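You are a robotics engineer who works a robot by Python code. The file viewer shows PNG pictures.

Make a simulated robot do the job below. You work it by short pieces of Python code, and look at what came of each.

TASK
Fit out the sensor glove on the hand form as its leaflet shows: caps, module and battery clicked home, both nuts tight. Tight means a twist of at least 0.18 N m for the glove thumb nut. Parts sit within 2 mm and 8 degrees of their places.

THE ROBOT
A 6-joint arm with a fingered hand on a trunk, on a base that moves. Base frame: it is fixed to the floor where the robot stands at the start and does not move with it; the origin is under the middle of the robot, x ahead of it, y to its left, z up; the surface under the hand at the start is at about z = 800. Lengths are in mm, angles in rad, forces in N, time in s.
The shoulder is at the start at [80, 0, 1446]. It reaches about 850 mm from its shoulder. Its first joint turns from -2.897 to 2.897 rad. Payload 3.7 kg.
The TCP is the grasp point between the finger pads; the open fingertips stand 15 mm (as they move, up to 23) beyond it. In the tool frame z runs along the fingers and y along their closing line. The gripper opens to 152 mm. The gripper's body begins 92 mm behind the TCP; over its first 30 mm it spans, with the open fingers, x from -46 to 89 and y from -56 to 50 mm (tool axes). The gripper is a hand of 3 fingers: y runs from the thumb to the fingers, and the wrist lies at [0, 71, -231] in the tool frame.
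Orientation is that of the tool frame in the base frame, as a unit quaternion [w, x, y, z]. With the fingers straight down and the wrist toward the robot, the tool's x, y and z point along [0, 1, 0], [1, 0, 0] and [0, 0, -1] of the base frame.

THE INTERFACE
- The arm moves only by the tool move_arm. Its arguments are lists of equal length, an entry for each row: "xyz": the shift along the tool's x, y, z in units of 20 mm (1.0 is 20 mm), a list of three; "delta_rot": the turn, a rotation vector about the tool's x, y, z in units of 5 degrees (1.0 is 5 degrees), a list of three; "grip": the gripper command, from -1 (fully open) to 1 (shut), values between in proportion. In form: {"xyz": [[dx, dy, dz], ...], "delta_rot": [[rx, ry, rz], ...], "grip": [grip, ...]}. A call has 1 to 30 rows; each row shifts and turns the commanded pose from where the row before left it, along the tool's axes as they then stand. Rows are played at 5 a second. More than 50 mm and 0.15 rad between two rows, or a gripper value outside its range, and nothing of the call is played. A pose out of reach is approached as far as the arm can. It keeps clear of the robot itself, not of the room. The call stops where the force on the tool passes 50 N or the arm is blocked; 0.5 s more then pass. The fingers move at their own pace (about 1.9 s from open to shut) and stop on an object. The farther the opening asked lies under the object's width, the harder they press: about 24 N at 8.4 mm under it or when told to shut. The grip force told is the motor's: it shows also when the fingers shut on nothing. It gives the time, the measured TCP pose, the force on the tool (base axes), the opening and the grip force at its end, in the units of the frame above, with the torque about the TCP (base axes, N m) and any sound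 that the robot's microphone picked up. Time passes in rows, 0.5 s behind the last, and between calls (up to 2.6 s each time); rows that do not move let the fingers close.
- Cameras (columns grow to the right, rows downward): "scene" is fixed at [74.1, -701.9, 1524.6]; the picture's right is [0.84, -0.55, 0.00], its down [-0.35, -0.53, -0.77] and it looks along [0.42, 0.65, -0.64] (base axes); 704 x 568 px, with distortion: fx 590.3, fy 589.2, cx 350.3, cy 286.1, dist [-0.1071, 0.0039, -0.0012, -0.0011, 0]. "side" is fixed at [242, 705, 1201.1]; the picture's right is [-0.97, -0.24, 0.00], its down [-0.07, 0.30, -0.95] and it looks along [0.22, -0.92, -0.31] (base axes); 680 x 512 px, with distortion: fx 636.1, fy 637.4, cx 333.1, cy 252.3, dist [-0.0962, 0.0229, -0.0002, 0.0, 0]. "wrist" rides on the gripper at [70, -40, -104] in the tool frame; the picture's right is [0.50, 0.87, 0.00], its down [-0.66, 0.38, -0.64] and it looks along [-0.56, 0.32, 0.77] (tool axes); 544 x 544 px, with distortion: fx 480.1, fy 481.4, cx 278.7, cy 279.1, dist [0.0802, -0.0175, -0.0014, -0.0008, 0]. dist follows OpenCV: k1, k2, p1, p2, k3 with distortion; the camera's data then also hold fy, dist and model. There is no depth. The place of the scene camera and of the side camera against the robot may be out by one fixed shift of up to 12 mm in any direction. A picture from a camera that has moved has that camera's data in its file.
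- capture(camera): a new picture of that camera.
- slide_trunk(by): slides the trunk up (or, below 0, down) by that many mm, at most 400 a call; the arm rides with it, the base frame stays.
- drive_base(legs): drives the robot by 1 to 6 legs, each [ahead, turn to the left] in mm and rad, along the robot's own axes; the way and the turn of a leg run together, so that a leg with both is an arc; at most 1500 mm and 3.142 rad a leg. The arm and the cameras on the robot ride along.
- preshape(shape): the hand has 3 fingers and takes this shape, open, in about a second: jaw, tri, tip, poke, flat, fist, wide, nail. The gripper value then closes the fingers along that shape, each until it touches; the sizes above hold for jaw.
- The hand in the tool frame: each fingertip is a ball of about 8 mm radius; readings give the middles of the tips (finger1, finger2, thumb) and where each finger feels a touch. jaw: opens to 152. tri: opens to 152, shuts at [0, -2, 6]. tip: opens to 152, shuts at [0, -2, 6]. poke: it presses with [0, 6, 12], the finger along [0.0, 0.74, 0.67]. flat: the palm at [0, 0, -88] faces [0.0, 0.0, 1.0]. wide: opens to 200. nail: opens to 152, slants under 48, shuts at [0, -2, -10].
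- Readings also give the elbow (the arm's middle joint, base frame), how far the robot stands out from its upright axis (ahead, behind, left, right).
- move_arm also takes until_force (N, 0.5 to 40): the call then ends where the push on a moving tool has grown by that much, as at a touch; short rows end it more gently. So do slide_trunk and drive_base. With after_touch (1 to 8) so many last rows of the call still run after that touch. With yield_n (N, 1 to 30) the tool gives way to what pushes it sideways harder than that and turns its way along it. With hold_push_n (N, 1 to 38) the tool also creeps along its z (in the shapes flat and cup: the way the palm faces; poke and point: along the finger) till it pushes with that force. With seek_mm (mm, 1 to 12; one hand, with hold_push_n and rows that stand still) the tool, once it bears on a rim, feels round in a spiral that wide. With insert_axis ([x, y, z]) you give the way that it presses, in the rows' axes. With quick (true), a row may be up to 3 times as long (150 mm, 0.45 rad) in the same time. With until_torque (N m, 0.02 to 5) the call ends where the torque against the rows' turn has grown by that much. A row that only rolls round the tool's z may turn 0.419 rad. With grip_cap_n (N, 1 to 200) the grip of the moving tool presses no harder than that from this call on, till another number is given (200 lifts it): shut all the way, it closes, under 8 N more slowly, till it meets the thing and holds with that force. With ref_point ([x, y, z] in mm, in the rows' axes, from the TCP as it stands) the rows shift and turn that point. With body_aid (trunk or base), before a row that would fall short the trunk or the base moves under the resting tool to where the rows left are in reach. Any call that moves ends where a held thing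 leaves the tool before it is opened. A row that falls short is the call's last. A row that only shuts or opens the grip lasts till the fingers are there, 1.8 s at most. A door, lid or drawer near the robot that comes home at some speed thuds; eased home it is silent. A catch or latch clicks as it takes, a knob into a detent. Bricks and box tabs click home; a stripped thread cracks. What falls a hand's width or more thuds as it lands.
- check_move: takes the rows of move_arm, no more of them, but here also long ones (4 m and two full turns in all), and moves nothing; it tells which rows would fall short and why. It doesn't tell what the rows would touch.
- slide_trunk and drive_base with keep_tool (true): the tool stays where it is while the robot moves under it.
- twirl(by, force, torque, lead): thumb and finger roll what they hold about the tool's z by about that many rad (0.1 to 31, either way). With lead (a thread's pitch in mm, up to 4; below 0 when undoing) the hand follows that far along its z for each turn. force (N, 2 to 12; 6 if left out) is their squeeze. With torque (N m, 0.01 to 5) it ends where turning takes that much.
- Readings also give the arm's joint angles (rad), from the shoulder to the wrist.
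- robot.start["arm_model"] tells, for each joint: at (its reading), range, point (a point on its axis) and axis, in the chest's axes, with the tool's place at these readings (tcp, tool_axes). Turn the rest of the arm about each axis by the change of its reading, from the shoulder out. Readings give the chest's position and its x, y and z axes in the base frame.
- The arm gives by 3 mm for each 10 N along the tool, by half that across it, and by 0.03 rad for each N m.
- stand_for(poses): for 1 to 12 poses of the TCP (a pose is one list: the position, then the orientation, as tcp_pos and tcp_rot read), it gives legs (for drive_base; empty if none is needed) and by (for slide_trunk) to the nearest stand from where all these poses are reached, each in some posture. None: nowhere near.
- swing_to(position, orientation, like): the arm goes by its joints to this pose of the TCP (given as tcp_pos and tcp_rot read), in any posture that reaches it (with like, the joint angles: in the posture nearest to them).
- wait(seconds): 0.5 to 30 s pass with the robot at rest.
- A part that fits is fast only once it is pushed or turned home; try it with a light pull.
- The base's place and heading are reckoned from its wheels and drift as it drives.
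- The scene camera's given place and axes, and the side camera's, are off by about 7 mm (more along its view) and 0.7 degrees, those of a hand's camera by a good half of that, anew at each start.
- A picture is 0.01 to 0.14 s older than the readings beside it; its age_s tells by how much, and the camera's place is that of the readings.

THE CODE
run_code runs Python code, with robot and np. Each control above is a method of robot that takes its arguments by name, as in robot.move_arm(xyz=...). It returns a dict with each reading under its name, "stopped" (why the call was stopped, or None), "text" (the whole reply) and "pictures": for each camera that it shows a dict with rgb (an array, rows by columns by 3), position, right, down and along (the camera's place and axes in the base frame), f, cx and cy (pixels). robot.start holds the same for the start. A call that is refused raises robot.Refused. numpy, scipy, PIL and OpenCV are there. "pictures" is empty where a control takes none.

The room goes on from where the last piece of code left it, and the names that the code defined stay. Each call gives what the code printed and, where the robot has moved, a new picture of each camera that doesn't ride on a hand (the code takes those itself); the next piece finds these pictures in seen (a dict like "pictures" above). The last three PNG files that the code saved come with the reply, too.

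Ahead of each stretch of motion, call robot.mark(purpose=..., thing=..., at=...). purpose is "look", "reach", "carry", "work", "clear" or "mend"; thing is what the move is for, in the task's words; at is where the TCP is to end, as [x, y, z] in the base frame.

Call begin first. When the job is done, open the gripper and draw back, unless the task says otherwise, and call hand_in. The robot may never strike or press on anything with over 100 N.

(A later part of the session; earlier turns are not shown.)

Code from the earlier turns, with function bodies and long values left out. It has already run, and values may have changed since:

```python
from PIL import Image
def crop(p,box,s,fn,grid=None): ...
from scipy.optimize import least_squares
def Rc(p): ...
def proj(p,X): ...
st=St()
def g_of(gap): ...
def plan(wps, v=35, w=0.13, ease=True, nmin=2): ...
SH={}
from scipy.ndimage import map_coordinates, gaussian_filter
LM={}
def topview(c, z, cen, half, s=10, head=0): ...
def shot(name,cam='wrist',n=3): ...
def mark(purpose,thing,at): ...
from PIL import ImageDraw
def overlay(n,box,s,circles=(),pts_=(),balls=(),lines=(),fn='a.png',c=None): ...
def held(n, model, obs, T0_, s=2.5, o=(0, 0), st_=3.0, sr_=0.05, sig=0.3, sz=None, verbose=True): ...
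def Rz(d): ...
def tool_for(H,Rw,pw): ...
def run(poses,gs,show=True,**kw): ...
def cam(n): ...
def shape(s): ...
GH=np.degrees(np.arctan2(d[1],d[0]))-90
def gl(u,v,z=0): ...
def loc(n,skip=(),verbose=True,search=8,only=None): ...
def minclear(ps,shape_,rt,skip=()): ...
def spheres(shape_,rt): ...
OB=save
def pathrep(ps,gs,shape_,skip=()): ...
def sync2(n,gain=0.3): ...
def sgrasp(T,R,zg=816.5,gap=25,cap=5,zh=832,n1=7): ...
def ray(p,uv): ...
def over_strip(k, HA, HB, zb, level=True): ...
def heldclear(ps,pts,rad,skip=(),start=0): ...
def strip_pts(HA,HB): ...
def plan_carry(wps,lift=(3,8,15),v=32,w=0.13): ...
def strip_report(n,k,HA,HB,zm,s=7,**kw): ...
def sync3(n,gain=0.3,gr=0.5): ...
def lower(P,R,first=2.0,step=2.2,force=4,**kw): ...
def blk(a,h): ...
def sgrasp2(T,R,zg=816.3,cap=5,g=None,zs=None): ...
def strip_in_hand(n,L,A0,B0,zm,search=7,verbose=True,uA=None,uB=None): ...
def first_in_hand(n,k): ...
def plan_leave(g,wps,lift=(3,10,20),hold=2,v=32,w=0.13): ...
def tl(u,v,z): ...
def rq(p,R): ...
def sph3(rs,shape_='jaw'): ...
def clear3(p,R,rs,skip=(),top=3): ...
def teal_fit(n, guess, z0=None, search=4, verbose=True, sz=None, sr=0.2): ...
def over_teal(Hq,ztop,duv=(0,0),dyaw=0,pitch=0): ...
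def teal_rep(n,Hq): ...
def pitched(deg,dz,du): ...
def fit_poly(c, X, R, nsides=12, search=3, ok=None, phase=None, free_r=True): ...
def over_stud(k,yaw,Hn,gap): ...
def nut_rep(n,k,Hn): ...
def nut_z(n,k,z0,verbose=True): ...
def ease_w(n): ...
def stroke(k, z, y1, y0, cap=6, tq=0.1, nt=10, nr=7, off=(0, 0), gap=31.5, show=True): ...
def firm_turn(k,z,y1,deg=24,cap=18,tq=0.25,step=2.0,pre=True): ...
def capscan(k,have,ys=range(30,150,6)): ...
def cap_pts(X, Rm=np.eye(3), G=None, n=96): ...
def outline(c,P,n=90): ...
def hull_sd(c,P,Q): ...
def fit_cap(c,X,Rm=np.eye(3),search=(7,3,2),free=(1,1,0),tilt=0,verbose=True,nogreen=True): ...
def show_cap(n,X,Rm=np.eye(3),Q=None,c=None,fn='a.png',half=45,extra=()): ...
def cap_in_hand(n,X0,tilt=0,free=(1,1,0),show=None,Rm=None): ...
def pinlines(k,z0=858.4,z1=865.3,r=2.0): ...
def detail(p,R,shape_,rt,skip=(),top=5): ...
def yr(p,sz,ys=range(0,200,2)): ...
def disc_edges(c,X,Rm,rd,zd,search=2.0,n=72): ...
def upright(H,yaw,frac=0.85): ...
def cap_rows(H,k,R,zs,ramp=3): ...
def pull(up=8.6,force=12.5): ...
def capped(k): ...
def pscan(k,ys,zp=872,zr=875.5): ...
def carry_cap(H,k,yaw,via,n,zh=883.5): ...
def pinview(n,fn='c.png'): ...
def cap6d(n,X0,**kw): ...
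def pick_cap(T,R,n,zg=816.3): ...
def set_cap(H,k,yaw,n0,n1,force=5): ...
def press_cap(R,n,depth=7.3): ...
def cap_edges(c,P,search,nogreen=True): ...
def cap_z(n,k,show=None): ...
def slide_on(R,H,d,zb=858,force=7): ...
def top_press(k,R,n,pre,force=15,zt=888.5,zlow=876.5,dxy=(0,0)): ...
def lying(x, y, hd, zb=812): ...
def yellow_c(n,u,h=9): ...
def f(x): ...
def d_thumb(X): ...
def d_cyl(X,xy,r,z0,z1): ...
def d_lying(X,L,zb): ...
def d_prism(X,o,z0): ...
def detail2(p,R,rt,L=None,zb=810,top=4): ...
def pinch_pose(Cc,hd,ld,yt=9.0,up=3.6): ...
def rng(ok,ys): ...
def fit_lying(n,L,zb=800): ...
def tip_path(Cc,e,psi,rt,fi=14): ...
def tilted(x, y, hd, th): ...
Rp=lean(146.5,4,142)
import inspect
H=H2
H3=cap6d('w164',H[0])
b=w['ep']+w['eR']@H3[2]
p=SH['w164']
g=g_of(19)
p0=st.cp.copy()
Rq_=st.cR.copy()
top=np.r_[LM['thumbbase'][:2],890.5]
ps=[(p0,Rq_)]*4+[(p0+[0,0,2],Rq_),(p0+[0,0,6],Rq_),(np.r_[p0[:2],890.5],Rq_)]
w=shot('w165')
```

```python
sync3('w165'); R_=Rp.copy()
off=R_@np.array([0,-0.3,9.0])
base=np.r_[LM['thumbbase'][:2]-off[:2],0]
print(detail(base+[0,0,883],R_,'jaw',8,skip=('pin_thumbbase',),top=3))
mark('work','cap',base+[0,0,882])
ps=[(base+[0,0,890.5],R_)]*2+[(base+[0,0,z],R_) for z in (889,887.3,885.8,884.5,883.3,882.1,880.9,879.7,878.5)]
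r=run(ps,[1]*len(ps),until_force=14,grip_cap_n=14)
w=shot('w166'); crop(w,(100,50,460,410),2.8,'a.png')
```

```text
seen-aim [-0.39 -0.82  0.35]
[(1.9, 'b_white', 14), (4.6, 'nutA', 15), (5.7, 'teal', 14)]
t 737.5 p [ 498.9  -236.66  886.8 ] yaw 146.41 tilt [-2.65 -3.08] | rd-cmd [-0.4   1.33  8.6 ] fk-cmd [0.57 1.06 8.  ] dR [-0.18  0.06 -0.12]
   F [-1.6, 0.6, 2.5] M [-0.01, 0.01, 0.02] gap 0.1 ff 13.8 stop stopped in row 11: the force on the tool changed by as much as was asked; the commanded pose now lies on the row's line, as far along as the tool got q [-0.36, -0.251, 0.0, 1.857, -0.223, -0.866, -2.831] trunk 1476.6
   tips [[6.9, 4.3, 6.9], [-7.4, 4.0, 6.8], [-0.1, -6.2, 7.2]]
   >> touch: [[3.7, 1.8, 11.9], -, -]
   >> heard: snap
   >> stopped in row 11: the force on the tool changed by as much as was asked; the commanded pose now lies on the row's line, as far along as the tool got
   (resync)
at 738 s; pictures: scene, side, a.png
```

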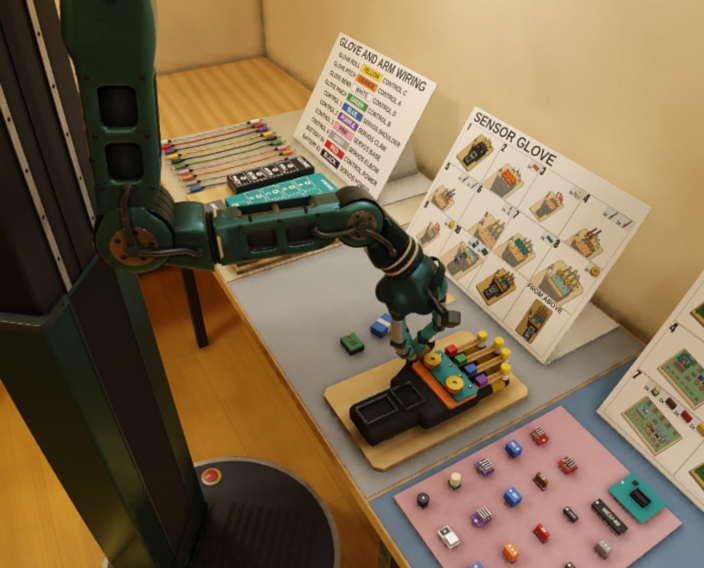

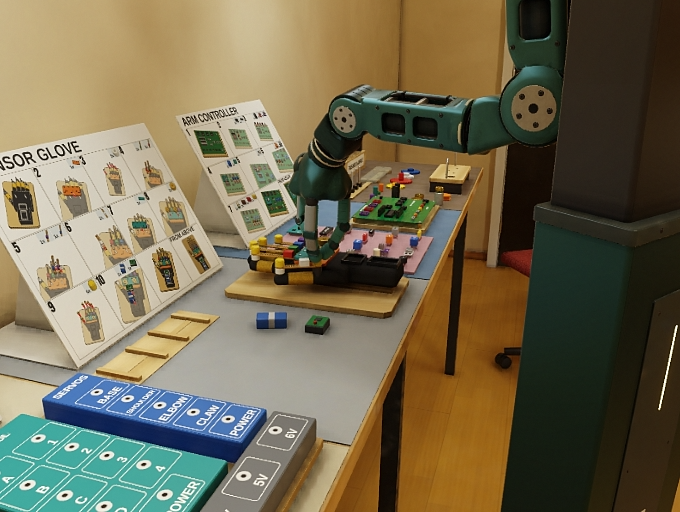

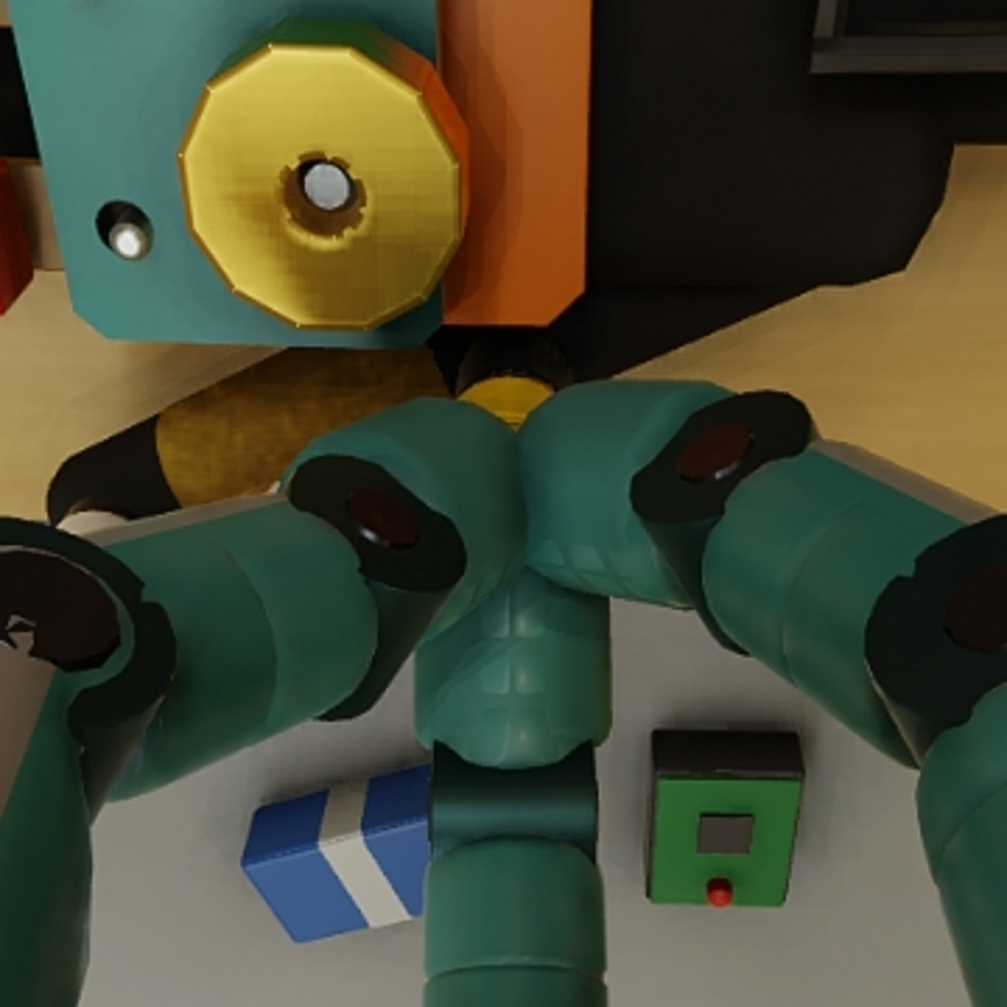

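```python
capped('thumbbase')
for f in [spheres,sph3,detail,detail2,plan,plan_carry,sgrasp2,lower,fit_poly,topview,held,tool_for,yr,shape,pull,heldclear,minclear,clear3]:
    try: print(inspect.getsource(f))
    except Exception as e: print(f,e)
print({k:v for k,v in OB.items() if k.startswith(('pk','bat','mod','form','glove','arm'))}); print(list(OB))
s=shot('s19','scene',6); d=shot('d19','side',6)
crop(s,(430,225,590,355),6,'a.png'); crop(d,(90,220,230,320),7,'b.png')
```

```text
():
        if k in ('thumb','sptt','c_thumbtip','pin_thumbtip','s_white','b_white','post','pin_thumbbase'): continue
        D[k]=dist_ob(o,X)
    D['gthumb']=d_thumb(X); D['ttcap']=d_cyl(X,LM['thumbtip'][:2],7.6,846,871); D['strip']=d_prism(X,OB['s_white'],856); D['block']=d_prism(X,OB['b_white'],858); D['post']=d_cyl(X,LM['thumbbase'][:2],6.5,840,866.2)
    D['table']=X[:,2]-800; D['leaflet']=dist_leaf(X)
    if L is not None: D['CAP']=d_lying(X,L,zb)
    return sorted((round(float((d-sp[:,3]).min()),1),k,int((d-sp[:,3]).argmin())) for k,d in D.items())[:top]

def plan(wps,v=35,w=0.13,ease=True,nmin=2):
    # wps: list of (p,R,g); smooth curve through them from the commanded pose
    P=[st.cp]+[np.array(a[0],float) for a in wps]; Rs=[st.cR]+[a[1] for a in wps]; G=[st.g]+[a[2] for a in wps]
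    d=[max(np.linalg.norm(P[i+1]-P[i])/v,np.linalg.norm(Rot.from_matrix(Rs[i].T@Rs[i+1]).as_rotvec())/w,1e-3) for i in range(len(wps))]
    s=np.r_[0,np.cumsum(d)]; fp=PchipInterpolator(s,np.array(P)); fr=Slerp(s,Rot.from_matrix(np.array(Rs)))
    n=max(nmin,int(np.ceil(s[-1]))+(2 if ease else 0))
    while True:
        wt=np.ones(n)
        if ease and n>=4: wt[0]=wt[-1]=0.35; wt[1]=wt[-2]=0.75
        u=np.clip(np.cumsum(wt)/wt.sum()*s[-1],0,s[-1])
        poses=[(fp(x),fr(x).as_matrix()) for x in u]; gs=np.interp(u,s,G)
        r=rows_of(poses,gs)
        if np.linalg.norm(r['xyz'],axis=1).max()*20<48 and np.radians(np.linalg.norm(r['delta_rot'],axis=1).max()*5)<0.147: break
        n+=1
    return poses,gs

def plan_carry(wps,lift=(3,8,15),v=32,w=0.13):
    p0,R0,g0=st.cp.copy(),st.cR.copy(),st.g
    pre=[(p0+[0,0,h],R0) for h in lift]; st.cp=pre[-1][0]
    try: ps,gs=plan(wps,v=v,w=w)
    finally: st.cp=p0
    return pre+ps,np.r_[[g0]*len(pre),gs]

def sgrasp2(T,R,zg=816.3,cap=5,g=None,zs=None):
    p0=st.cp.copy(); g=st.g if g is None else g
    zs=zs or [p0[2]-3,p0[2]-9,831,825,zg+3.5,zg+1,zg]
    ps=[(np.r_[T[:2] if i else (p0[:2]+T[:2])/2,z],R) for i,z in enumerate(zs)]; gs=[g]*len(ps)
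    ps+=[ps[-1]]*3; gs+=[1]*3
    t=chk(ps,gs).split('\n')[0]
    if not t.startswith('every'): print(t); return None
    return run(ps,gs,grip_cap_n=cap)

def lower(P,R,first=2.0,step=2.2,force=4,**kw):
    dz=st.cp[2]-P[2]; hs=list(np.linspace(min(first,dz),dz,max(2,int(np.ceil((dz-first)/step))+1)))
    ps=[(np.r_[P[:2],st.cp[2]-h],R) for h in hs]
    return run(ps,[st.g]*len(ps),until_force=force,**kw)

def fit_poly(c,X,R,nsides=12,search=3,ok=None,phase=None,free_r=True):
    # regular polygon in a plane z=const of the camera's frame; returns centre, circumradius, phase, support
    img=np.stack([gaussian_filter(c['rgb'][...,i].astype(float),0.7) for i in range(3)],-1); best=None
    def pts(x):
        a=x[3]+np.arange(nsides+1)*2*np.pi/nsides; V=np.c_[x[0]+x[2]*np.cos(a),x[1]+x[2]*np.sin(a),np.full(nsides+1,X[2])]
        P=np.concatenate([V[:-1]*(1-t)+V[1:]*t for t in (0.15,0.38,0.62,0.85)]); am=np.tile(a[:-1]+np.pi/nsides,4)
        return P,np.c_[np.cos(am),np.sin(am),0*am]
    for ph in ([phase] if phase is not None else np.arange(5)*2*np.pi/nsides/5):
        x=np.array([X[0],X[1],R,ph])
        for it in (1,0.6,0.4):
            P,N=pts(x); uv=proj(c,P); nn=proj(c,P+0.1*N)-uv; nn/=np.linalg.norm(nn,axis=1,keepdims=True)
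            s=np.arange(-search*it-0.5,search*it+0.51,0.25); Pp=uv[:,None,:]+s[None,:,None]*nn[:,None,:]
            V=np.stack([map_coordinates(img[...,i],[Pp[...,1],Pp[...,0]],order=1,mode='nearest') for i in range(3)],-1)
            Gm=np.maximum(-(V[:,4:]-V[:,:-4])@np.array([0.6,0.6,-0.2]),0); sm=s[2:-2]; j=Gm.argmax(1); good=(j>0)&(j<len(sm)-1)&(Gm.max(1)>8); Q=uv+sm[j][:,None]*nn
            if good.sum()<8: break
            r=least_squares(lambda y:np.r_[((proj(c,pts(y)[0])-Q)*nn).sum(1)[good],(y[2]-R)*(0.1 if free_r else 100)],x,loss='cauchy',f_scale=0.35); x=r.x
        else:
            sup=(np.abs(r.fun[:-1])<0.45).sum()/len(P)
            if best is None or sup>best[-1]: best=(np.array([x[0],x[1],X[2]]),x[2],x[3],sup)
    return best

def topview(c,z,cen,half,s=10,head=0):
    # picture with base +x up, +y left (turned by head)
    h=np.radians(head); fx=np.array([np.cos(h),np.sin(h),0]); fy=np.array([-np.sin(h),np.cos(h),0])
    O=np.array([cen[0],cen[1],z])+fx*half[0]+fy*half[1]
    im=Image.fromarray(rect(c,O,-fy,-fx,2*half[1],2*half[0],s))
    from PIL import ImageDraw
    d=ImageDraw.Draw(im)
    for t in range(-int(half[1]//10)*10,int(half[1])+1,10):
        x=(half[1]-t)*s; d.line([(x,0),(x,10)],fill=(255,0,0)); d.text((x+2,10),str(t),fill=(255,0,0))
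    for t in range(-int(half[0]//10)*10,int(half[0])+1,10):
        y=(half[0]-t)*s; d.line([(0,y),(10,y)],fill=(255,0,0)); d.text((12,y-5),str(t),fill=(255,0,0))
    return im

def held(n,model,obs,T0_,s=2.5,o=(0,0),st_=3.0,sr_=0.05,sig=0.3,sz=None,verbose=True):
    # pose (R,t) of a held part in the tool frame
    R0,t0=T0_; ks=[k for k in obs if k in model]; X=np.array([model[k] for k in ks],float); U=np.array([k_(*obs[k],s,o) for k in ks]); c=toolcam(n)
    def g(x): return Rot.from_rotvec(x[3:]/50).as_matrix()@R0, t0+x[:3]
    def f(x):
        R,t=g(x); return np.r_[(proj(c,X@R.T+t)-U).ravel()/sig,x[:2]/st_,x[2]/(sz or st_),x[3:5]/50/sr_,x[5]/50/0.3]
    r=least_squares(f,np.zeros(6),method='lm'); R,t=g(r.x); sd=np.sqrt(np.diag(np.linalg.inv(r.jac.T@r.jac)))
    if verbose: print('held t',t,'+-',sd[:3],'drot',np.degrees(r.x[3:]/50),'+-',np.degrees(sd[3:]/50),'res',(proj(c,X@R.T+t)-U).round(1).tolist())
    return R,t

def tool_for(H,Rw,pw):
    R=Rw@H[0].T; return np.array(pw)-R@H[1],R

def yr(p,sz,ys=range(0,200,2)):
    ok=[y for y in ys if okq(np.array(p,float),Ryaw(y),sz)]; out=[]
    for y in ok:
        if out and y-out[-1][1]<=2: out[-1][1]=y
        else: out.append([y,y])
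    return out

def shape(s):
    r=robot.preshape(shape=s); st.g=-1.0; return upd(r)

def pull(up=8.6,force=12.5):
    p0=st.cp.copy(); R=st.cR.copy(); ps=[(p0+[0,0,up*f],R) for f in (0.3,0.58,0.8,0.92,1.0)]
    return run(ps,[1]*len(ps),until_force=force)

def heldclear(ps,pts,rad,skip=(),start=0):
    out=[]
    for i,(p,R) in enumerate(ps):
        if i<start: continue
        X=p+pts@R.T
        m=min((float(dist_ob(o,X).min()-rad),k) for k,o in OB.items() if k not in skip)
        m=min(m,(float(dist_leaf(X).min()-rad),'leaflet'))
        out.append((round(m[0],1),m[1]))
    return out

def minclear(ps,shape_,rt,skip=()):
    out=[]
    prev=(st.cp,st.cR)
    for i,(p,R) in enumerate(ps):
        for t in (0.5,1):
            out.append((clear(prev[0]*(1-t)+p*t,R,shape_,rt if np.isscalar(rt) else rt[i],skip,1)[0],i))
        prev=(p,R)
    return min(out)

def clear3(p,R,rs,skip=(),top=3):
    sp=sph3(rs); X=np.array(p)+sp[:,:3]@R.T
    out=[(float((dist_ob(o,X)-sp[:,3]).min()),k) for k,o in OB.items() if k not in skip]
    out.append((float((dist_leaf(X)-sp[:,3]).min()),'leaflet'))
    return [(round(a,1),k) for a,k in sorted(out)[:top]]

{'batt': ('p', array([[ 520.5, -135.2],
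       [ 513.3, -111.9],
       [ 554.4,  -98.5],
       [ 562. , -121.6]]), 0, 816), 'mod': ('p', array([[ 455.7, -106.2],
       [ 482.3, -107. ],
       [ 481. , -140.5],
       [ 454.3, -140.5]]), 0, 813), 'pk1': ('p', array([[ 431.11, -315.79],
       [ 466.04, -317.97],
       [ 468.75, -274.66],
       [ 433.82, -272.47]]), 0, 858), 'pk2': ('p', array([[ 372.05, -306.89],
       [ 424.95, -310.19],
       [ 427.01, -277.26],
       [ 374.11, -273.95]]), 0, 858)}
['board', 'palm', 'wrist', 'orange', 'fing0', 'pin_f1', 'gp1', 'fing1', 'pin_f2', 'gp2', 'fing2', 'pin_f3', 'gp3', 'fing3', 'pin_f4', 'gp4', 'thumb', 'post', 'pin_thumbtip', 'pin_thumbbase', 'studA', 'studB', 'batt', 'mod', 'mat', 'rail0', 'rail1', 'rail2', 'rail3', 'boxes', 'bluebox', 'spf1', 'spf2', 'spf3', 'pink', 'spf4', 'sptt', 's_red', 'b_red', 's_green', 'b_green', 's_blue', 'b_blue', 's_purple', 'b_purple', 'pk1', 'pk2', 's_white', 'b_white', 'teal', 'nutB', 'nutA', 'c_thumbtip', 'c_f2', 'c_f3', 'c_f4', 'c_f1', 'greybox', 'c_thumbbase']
at 738 s; pictures: a.png, b.png
```

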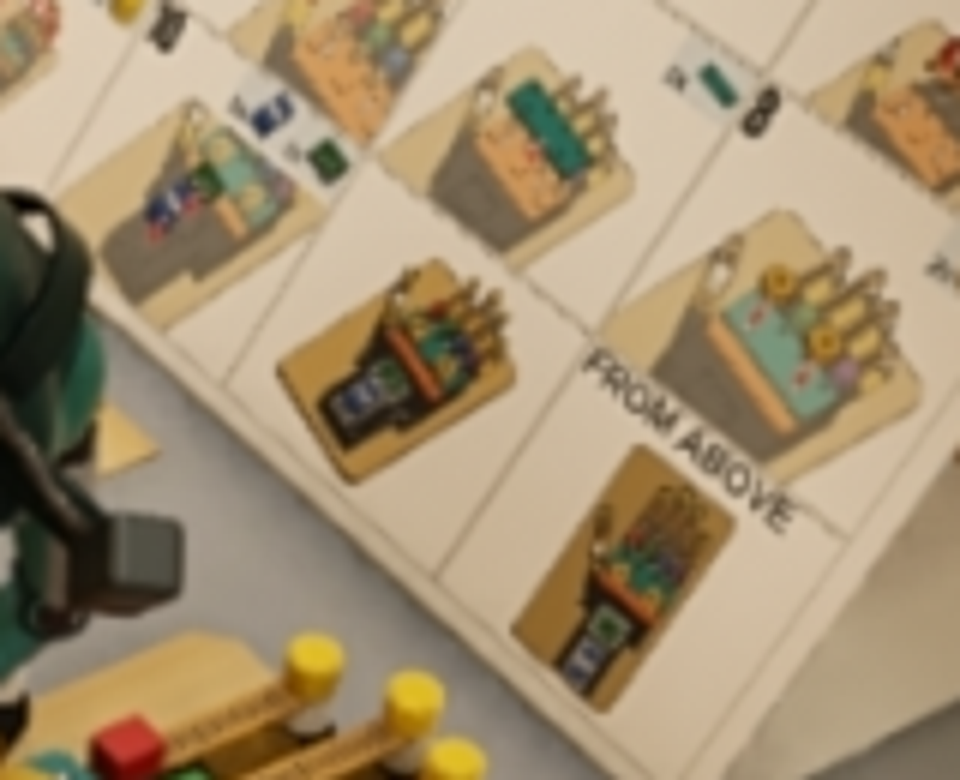

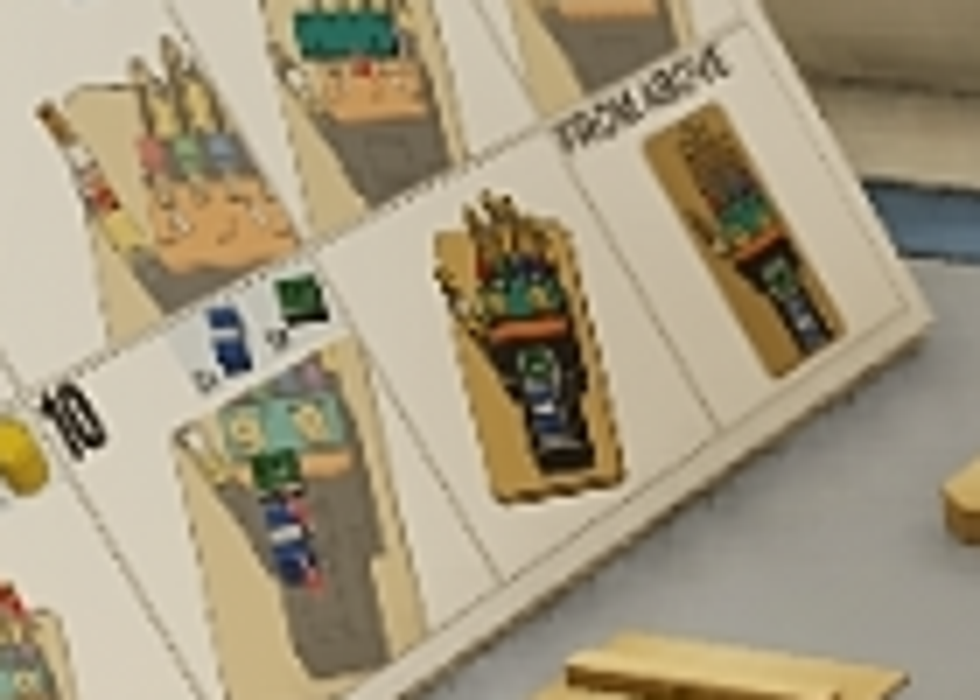

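```python
def vis(P,margin=10):
    out=[]
    for n in SH:
        if SH[n]['cam']!='wrist': continue
        c=cam(n); d=(np.array(P)-c['position'])@Rc(c)[:,2]
        if d.min()<30: continue
        u=proj(c,np.array(P))
        if u.min()>margin and u.max()<544-margin: out.append((n,int(d.mean()),u.mean(0).round().astype(int).tolist(),'ep' in SH[n]))
    return out
print('mod',vis(np.c_[OB['mod'][1],[811]*4]))
print('batt',vis(np.c_[OB['batt'][1],[816]*4]))
print('pk1',vis(np.c_[OB['pk1'][1],[858]*4]))
print('pk2',vis(np.c_[OB['pk2'][1],[858]*4]))
```

```text
mod [('w0', 244, [80, 182], True), ('w40', 187, [365, 419], True), ('w41', 176, [382, 450], False), ('w45', 263, [279, 466], True), ('w46', 244, [284, 514], True), ('w60', 214, [355, 367], True), ('w61', 195, [357, 420], True), ('w80', 267, [501, 371], True), ('w81', 267, [502, 371], True), ('w82', 192, [373, 275], True), ('w83', 164, [390, 337], True), ('w93', 284, [411, 355], True), ('w94', 275, [416, 368], True), ('w117', 172, [170, 253], False), ('w118', 152, [157, 305], False), ('w141', 251, [334, 245], True), ('w142', 251, [334, 245], True), ('w143', 251, [334, 245], True), ('w163', 270, [364, 335], True), ('w164', 253, [364, 361], True), ('w165', 264, [361, 346], True), ('w166', 259, [359, 347], False)]
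batt [('w0', 259, [211, 236], True), ('w8', 296, [439, 385], True), ('w9', 283, [457, 400], True), ('w10', 272, [465, 420], True), ('w11', 293, [464, 352], True), ('w45', 267, [406, 478], True), ('w60', 168, [443, 253], True), ('w61', 149, [457, 306], True), ('w67', 252, [382, 325], True), ('w68', 247, [387, 333], True), ('w69', 241, [389, 343], True), ('w77', 297, [398, 407], True), ('w78', 291, [399, 417], True), ('w79', 286, [399, 428], True), ('w80', 285, [396, 436], True), ('w81', 286, [397, 436], True), ('w82', 191, [199, 293], True), ('w83', 164, [187, 360], True), ('w84', 315, [430, 413], True), ('w85', 305, [437, 426], True), ('w93', 294, [299, 386], True), ('w94', 286, [300, 399], True), ('w117', 205, [90, 367], False), ('w118', 184, [69, 424], False), ('w141', 257, [207, 277], True), ('w142', 257, [207, 277], True), ('w143', 257, [207, 277], True), ('w144', 183, [321, 365], True), ('w145', 169, [320, 451], False), ('w146', 168, [323, 456], False), ('w147', 164, [336, 399], False), ('w148', 156, [446, 337], False), ('w149', 156, [446, 337], False), ('w155', 187, [409, 279], True), ('w163', 277, [243, 351], True), ('w164', 259, [234, 378], True), ('w165', 270, [236, 362], True), ('w166', 265, [232, 364], False)]
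pk1 [('w77', 136, [445, 120], True), ('w78', 131, [447, 125], True), ('w80', 131, [444, 134], True), ('w81', 131, [445, 135], True)]
pk2 []
at 738 s; pictures: none, as the robot has not moved
```

```python
def tile(items,fn,cols=3,size=480):
    rows=(len(items)+cols-1)//cols; W=Image.new('RGB',(size*cols,size*rows))
    for i,im in enumerate(items): W.paste(im.resize((size,size)),(size*(i%cols),size*(i//cols)))
    W.save(fn)
def around(n,P,half_mm=32,lines=(),size=480):
    c=cam(n); P=np.array(P,float); u=proj(c,P)[0].round().astype(int); d=(P-c['position'])@Rc(c)[:,2]; h=int(half_mm*c.get('f',480)/d)
    im=overlay(n,(u[0]-h,u[1]-h,u[0]+h,u[1]+h),size/(2*h),lines=lines,fn=None); ImageDraw.Draw(im).text((3,3),n,fill=(255,255,0)); return im
mc=np.r_[OB['mod'][1].mean(0),806]; bc=np.r_[OB['batt'][1].mean(0),808]
tile([around(n,mc) for n in ('w40','w60','w61','w82','w83','w117','w118','w165','w0')],'a.png')
tile([around(n,bc,38) for n in ('w60','w61','w82','w83','w144','w147','w148','w155','w0')],'b.png')
```

```text
at 738 s; pictures: a.png, b.png
```

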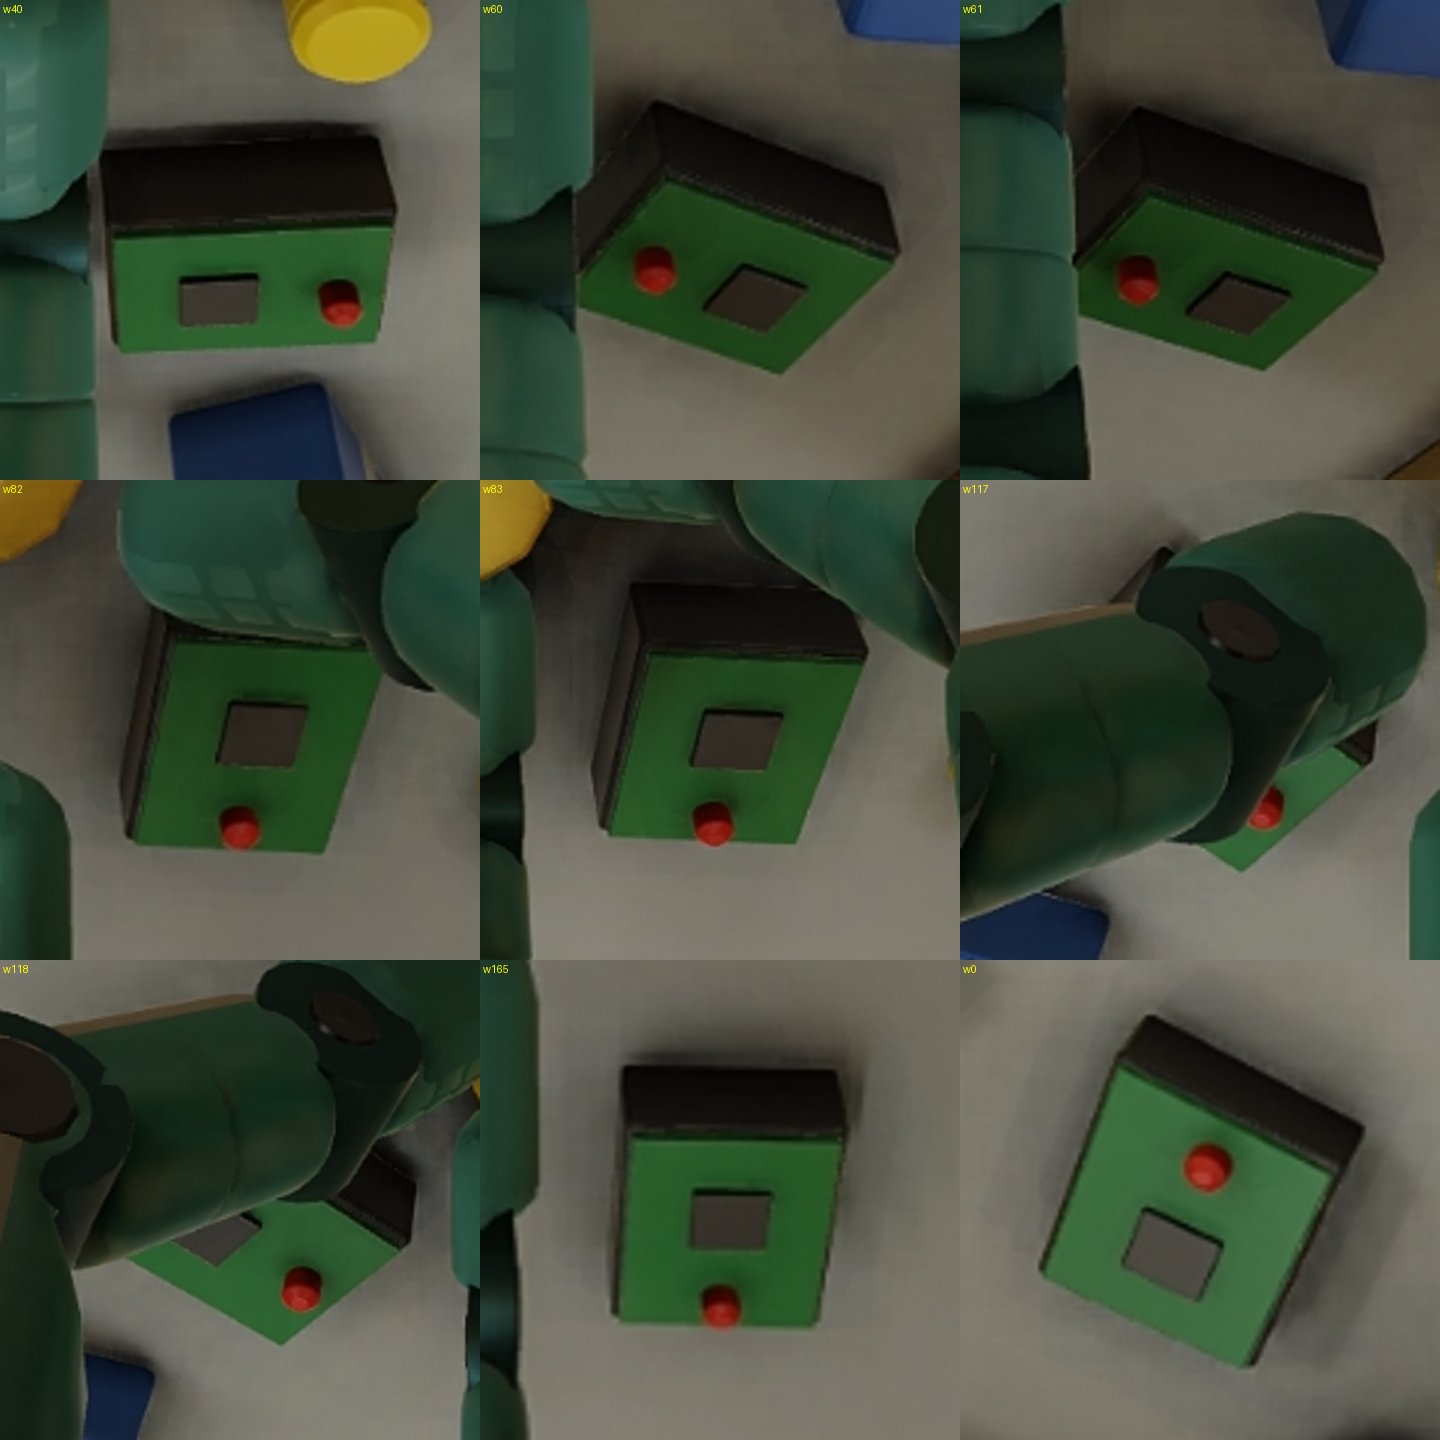

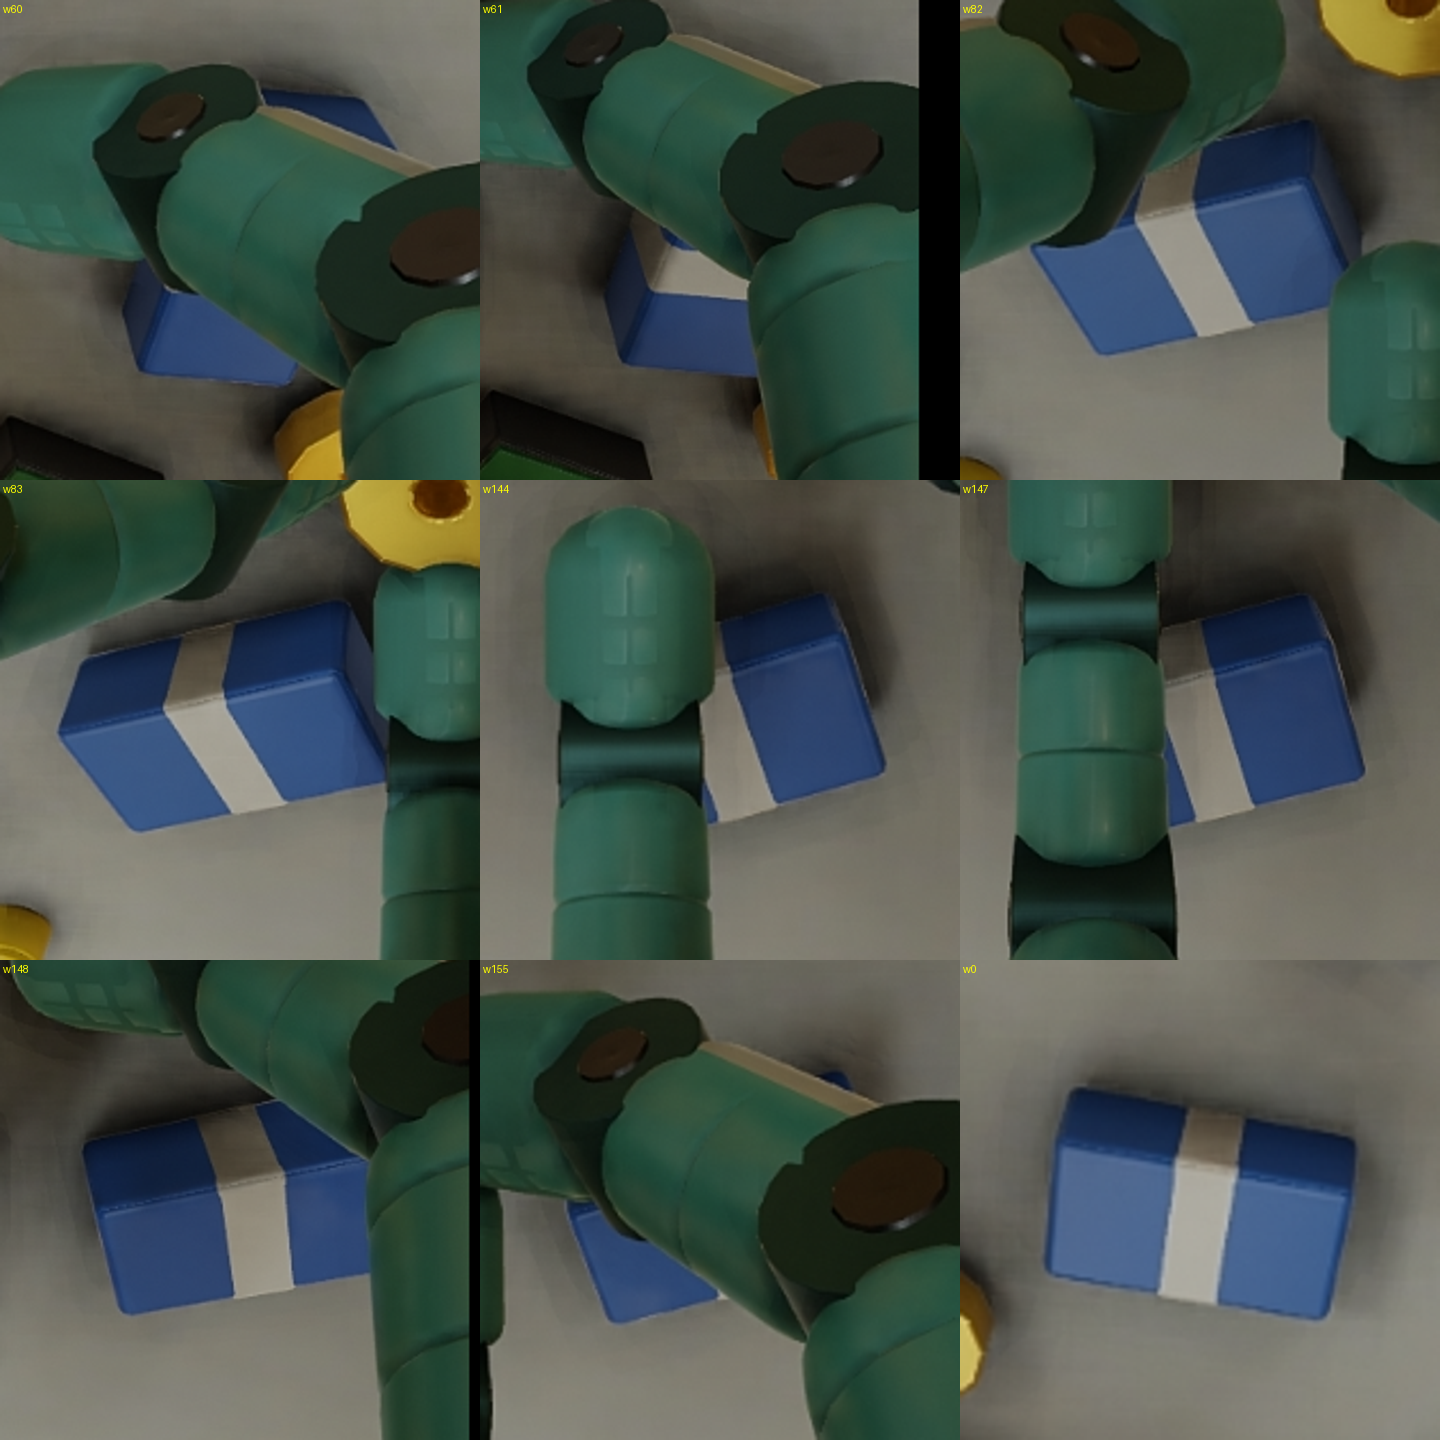

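```python
from scipy.spatial import ConvexHull
def boxpts(a,b,z0,z1,r=0.0):
    if r<=0: return np.array([[sx*a,sy*b,z] for sx in(-1,1) for sy in(-1,1) for z in (z0,z1)],float)
    D=np.array([[np.cos(e)*np.cos(t),np.cos(e)*np.sin(t),np.sin(e)] for e in np.radians([0,30,60,90]) for t in np.radians([0,30,60,90])])
    return np.concatenate([np.array([sx*(a-r),sy*(b-r),z])+r*D*[sx,sy,sz] for sx in(-1,1) for sy in(-1,1) for z,sz in ((z0+r,-1),(z1-r,1))])
def sil(c,P,search,chan,okf,step=2.0):
    img=c['_sm'] if '_sm' in c else np.stack([gaussian_filter(c['rgb'][...,i].astype(float),0.6) for i in range(3)],-1)
    U=proj(c,P); h=ConvexHull(U); V=U[h.vertices]; Q=[]
    for A,B in zip(V,np.roll(V,-1,0)):
        L=np.linalg.norm(B-A)
        if L<7: continue
        t=(B-A)/L; nn=np.array([t[1],-t[0]])
        if nn@(A-U.mean(0))<0: nn=-nn
        for d in np.arange(3,L-3,step):
            u=A+d*t; s=np.arange(-search-2,search+2.01,0.25); pp=u+s[:,None]*nn
            if pp.min()<1 or pp.max()>542: continue
            col=np.stack([map_coordinates(img[...,i],[pp[:,1],pp[:,0]],order=1) for i in range(3)],-1); v=chan(col)
            g=v[:-4]-v[4:]; g[:6]=-1e9; g[-6:]=-1e9; j=g.argmax()+2
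            if j<=8 or j>=len(s)-9: continue
            if okf(col[j-8],col[j+8]): Q.append(u+s[j]*nn)
    return np.array(Q).reshape(-1,2)
isgrey=lambda x:(abs(x[0]-x[1])<0.16*x[0]+3) and (x[0]>=x[1]-3) and x[2]>0.68*x[0] and x[0]>35
isgreen=lambda x:x[1]>1.45*x[0] and x[1]>1.6*x[2] and x[1]>35
isblue=lambda x:x[2]>1.35*x[0] and x[2]>1.25*x[1]
isdark=lambda x:x.max()<52 and abs(x[0]-x[1])<12
ch_green=lambda c:(c[:,1]-0.5*(c[:,0]+c[:,2])); ch_blue=lambda c:c[:,2]-c[:,0]; ch_dark=lambda c:-c.mean(1)
def P3(x,L): return np.array([x[0],x[1],800])+L@Rz(x[2]).T
def camd(n,d):
    c=dict(cam(n)); c['position']=c['position']+d; return c
views=['w40','w60','w61','w82','w83','w118','w165','w163','w0','w141']
x=np.r_[OB['mod'][1].mean(0),88,17,13.3,11,17.8,14,10.3,np.zeros(3*len(views))]
def gr(x): return P3(x,boxpts(x[3],x[4],x[5]-0.01,x[5]))
def bd(x): return P3(x,boxpts(x[6],x[7],0,x[8],0.5))
for sr in (6,4,2.5,2):
    E=[]
    for i,n in enumerate(views):
        c=camd(n,x[9+3*i:12+3*i])
        E.append((sil(c,gr(x),sr,ch_green,lambda a,b:isgreen(a) and not isgreen(b) and b[2]<1.15*b[0]+6),sil(c,bd(x),sr,ch_dark,lambda a,b:a.max()<60 and abs(a[0]-a[1])<12 and isgrey(b) and b.mean()>a.mean()*1.4)))
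    def f(x):
        o=[]
        for i,n in enumerate(views):
            c=camd(n,x[9+3*i:12+3*i])
            if len(E[i][0]): o.append(hull_sd(c,gr(x),E[i][0]))
            if len(E[i][1]): o.append(hull_sd(c,bd(x),E[i][1]))
        return np.r_[np.concatenate(o),x[9:]*0.8]
    r=least_squares(f,x,loss='cauchy',f_scale=0.6); x=r.x
    print(x[:9].round(2),np.median(np.abs(r.fun)),[(len(a),len(b)) for a,b in E])
print(x[9:].reshape(-1,3).round(1)); XM=x.copy()
```

```text
[ 468.48 -123.47   87.38   17.08   13.01   12.92   17.82   13.91   11.64] 0.21420067599171944 [(72, 71), (104, 39), (104, 19), (112, 34), (131, 27), (88, 9), (78, 39), (76, 43), (92, 38), (16, 1)]
[ 468.54 -123.49   87.41   17.08   12.98   12.89   17.86   13.91   11.65] 0.22332097345599777 [(120, 33), (107, 38), (106, 19), (110, 34), (129, 43), (87, 9), (78, 42), (76, 44), (94, 38), (16, 1)]
[ 468.55 -123.47   87.42   17.08   12.99   12.89   17.86   13.9    11.71] 0.24432361427705018 [(118, 35), (105, 39), (105, 20), (108, 34), (129, 43), (88, 9), (78, 43), (76, 44), (92, 39), (16, 1)]
[ 468.55 -123.47   87.41   17.08   12.99   12.88   17.87   13.91   11.64] 0.24640190971030052 [(118, 34), (105, 38), (105, 19), (109, 34), (129, 43), (85, 10), (78, 41), (76, 44), (92, 39), (16, 0)]
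[[-1.   0.1  0.2]
 [-0.1 -0.4 -0.5]
 [-0.5  0.  -0.3]
 [ 0.7  0.1  0.2]
 [-0.2  0.3  0.5]
 [-0.6 -0.7  1.3]
 [ 0.5  0.1  1.1]
 [ 0.4  0.5  0.1]
 [ 0.2 -0.1 -0.2]
 [ 3.  -0.  -0. ]]
at 738 s; pictures: none, as the robot has not moved
```

```python
viewsb=['w60','w61','w82','w83','w144','w147','w148','w155','w0','w165','w163','w141']
x=np.r_[OB['batt'][1].mean(0),18,22.5,13,16,1.0,np.zeros(3*len(viewsb))]
def bb(x): return P3(x,boxpts(x[3],x[4],0,x[5],1.2))
for sr in (6,4,2.5,2):
    E=[sil(camd(n,x[7+3*i:10+3*i]),bb(x),sr,ch_blue,lambda a,b:isblue(a) and isgrey(b)) for i,n in enumerate(viewsb)]
    def f(x):
        o=[hull_sd(camd(n,x[7+3*i:10+3*i]),bb(x),E[i]) for i,n in enumerate(viewsb) if len(E[i])]
        return np.r_[np.concatenate(o),x[7:]*0.8,x[6]-1]
    r=least_squares(f,x,loss='cauchy',f_scale=0.6); x=r.x
    print(x[:6].round(2),np.median(np.abs(r.fun)),[len(a) for a in E])
print(x[7:].reshape(-1,3).round(1)); XB=x.copy()
def boxlines(P):
    idx=[(0,1),(2,3),(4,5),(6,7),(0,2),(1,3),(4,6),(5,7),(0,4),(1,5),(2,6),(3,7)]; return [P[list(i)] for i in idx]
tile([around(n,bc,38,lines=boxlines(P3(XB,boxpts(XB[3],XB[4],0,XB[5])))) for n in ('w83','w148','w0')]+[around(n,mc,32,lines=boxlines(P3(XM,boxpts(18,14,0,12)))) for n in ('w83','w165','w60')],'a.png')
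```

```text
[ 537.7  -117.36   17.82   22.23   12.69   16.33] 0.17897379344924857 [77, 42, 52, 93, 51, 60, 74, 44, 89, 50, 45, 8]
[ 537.71 -117.36   17.83   22.24   12.71   16.32] 0.2045828590059955 [78, 41, 50, 94, 49, 57, 74, 42, 92, 49, 43, 8]
[ 537.71 -117.38   17.84   22.24   12.71   16.33] 0.23196445395103638 [77, 41, 49, 93, 50, 58, 74, 42, 91, 48, 43, 8]
[ 537.71 -117.36   17.85   22.24   12.71   16.32] 0.2374724240793853 [77, 41, 49, 93, 49, 58, 74, 42, 90, 49, 43, 8]
[[-0.1 -0.2 -0.1]
 [-0.3  0.3  0. ]
 [ 0.5  0.  -0.1]
 [-0.4 -0.2  0.4]
 [-0.  -0.1 -0. ]
 [-0.4 -0.1  0.1]
 [ 0.3 -0.2 -0.5]
 [ 0.  -0.  -0.5]
 [-0.1  0.1 -0. ]
 [ 0.2  0.2  0.7]
 [ 0.2  0.3  0.2]
 [ 0.  -0.2 -0.1]]
at 738 s; pictures: a.png
```

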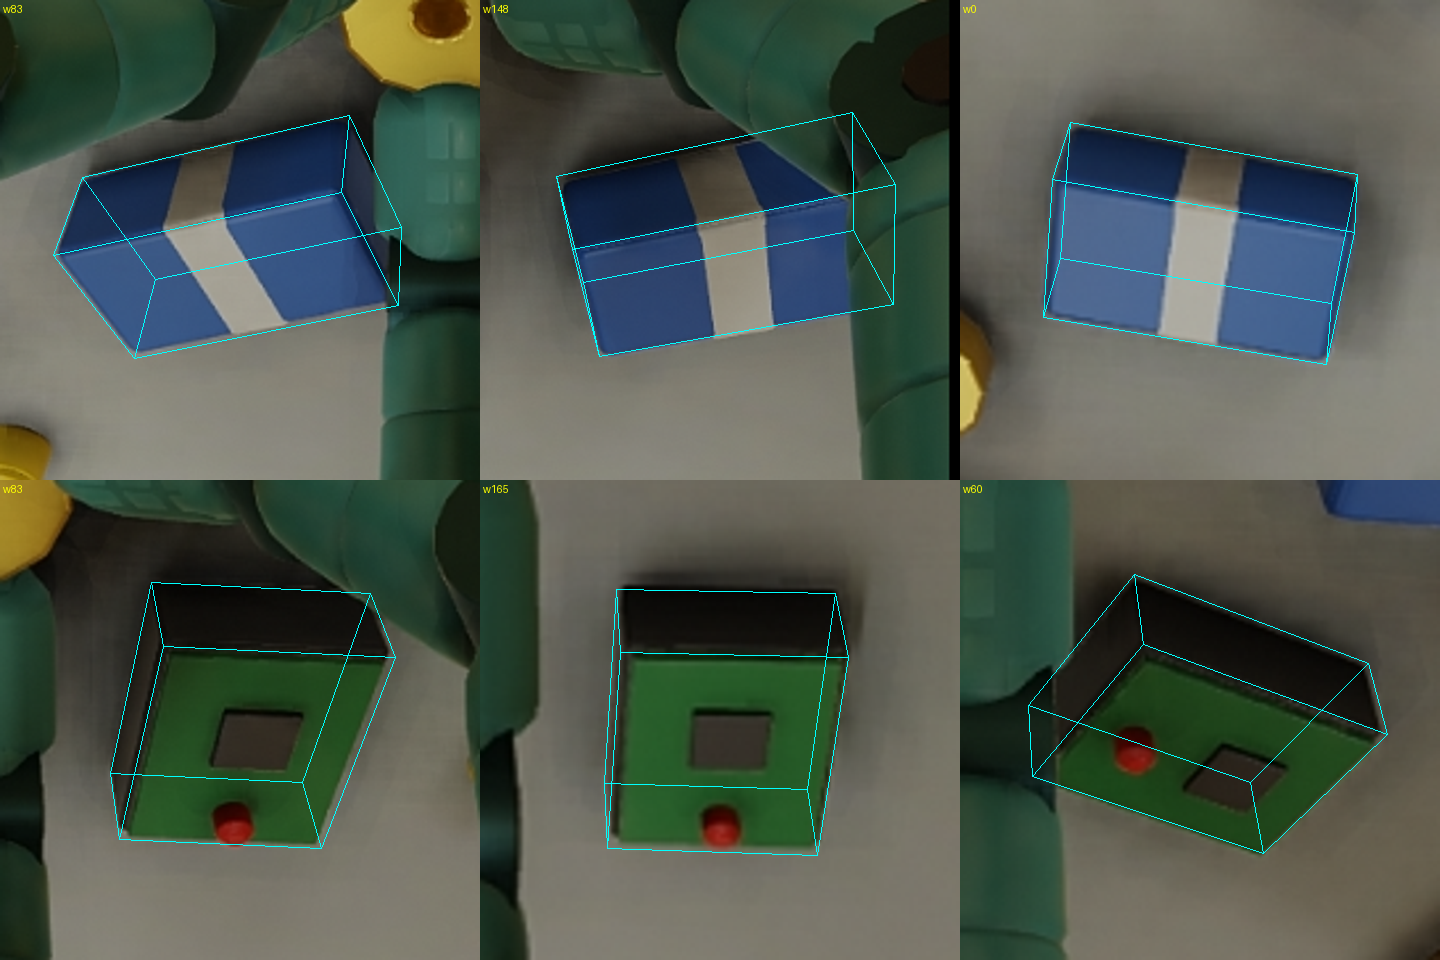

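```python
LM_save=dict(LM)
cand=[]
for n in SH:
    if SH[n]['cam']!='wrist': continue
    c=cam(n)
    for nm,P in (('pk1',gl(-62,0,858)),('pk2',gl(-112,0,858))):
        d=(P-c['position'])@Rc(c)[:,2]
        if d<30: continue
        u=proj(c,P)[0]
        if u.min()>-10 and u.max()<554: cand.append((nm,n,int(d),u.round().astype(int).tolist(),'ep' in SH[n]))
print(cand)
ims=[]
for n in ('w77','w80'):
    im=np.array(topview(cam(n),858,gl(-66,0)[:2],(30,30),12,head=GH)).astype(float); ims.append(Image.fromarray((255*np.clip(im/120,0,1)**0.7).astype(np.uint8)))
tile(ims,'a.png',2,720)
```

```text
[('pk1', 'w8', 137, [535, 66], True), ('pk1', 'w11', 137, [520, -3], True), ('pk1', 'w38', 40, [199, 378], True), ('pk1', 'w77', 136, [443, 128], True), ('pk1', 'w78', 131, [445, 134], True), ('pk1', 'w79', 126, [446, 147], True), ('pk1', 'w80', 131, [444, 142], True), ('pk1', 'w81', 131, [445, 143], True), ('pk1', 'w84', 156, [483, 169], True), ('pk1', 'w85', 148, [499, 174], True), ('pk1', 'w89', 122, [475, 60], True), ('pk1', 'w90', 113, [434, -2], True), ('pk1', 'w93', 138, [477, 76], True), ('pk1', 'w94', 130, [498, 86], True), ('pk1', 'w95', 120, [98, 30], True), ('pk1', 'wm0', 120, [98, 31], True), ('pk1', 'wm1', 120, [95, 33], True), ('pk1', 'wm2', 120, [99, 31], True), ('pk1', 'wm3', 119, [98, 27], True), ('pk1', 'wm4', 119, [96, 30], True), ('pk1', 'wm5', 119, [96, 28], True), ('pk1', 'wm6', 119, [96, 32], True), ('pk1', 'wm7', 119, [97, 31], True), ('pk1', 'wm8', 118, [95, 34], True), ('pk1', 'wm9', 119, [97, 35], True), ('pk1', 'wm10', 119, [94, 33], True), ('pk1', 'wm11', 117, [93, 30], True), ('pk1', 'wm12', 117, [92, 34], True), ('pk1', 'wm13', 118, [91, 32], True), ('pk1', 'wm14', 118, [92, 38], True), ('pk1', 'wm15', 118, [93, 31], True), ('pk1', 'wm16', 118,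 [93, 30], True), ('pk1', 'w117', 54, [133, 202], False), ('pk1', 'w129', 49, [259, 182], False), ('pk1', 'w133', 48, [273, 264], False), ('pk2', 'w147', 61, [490, 129], False)]
at 738 s; pictures: a.png
```

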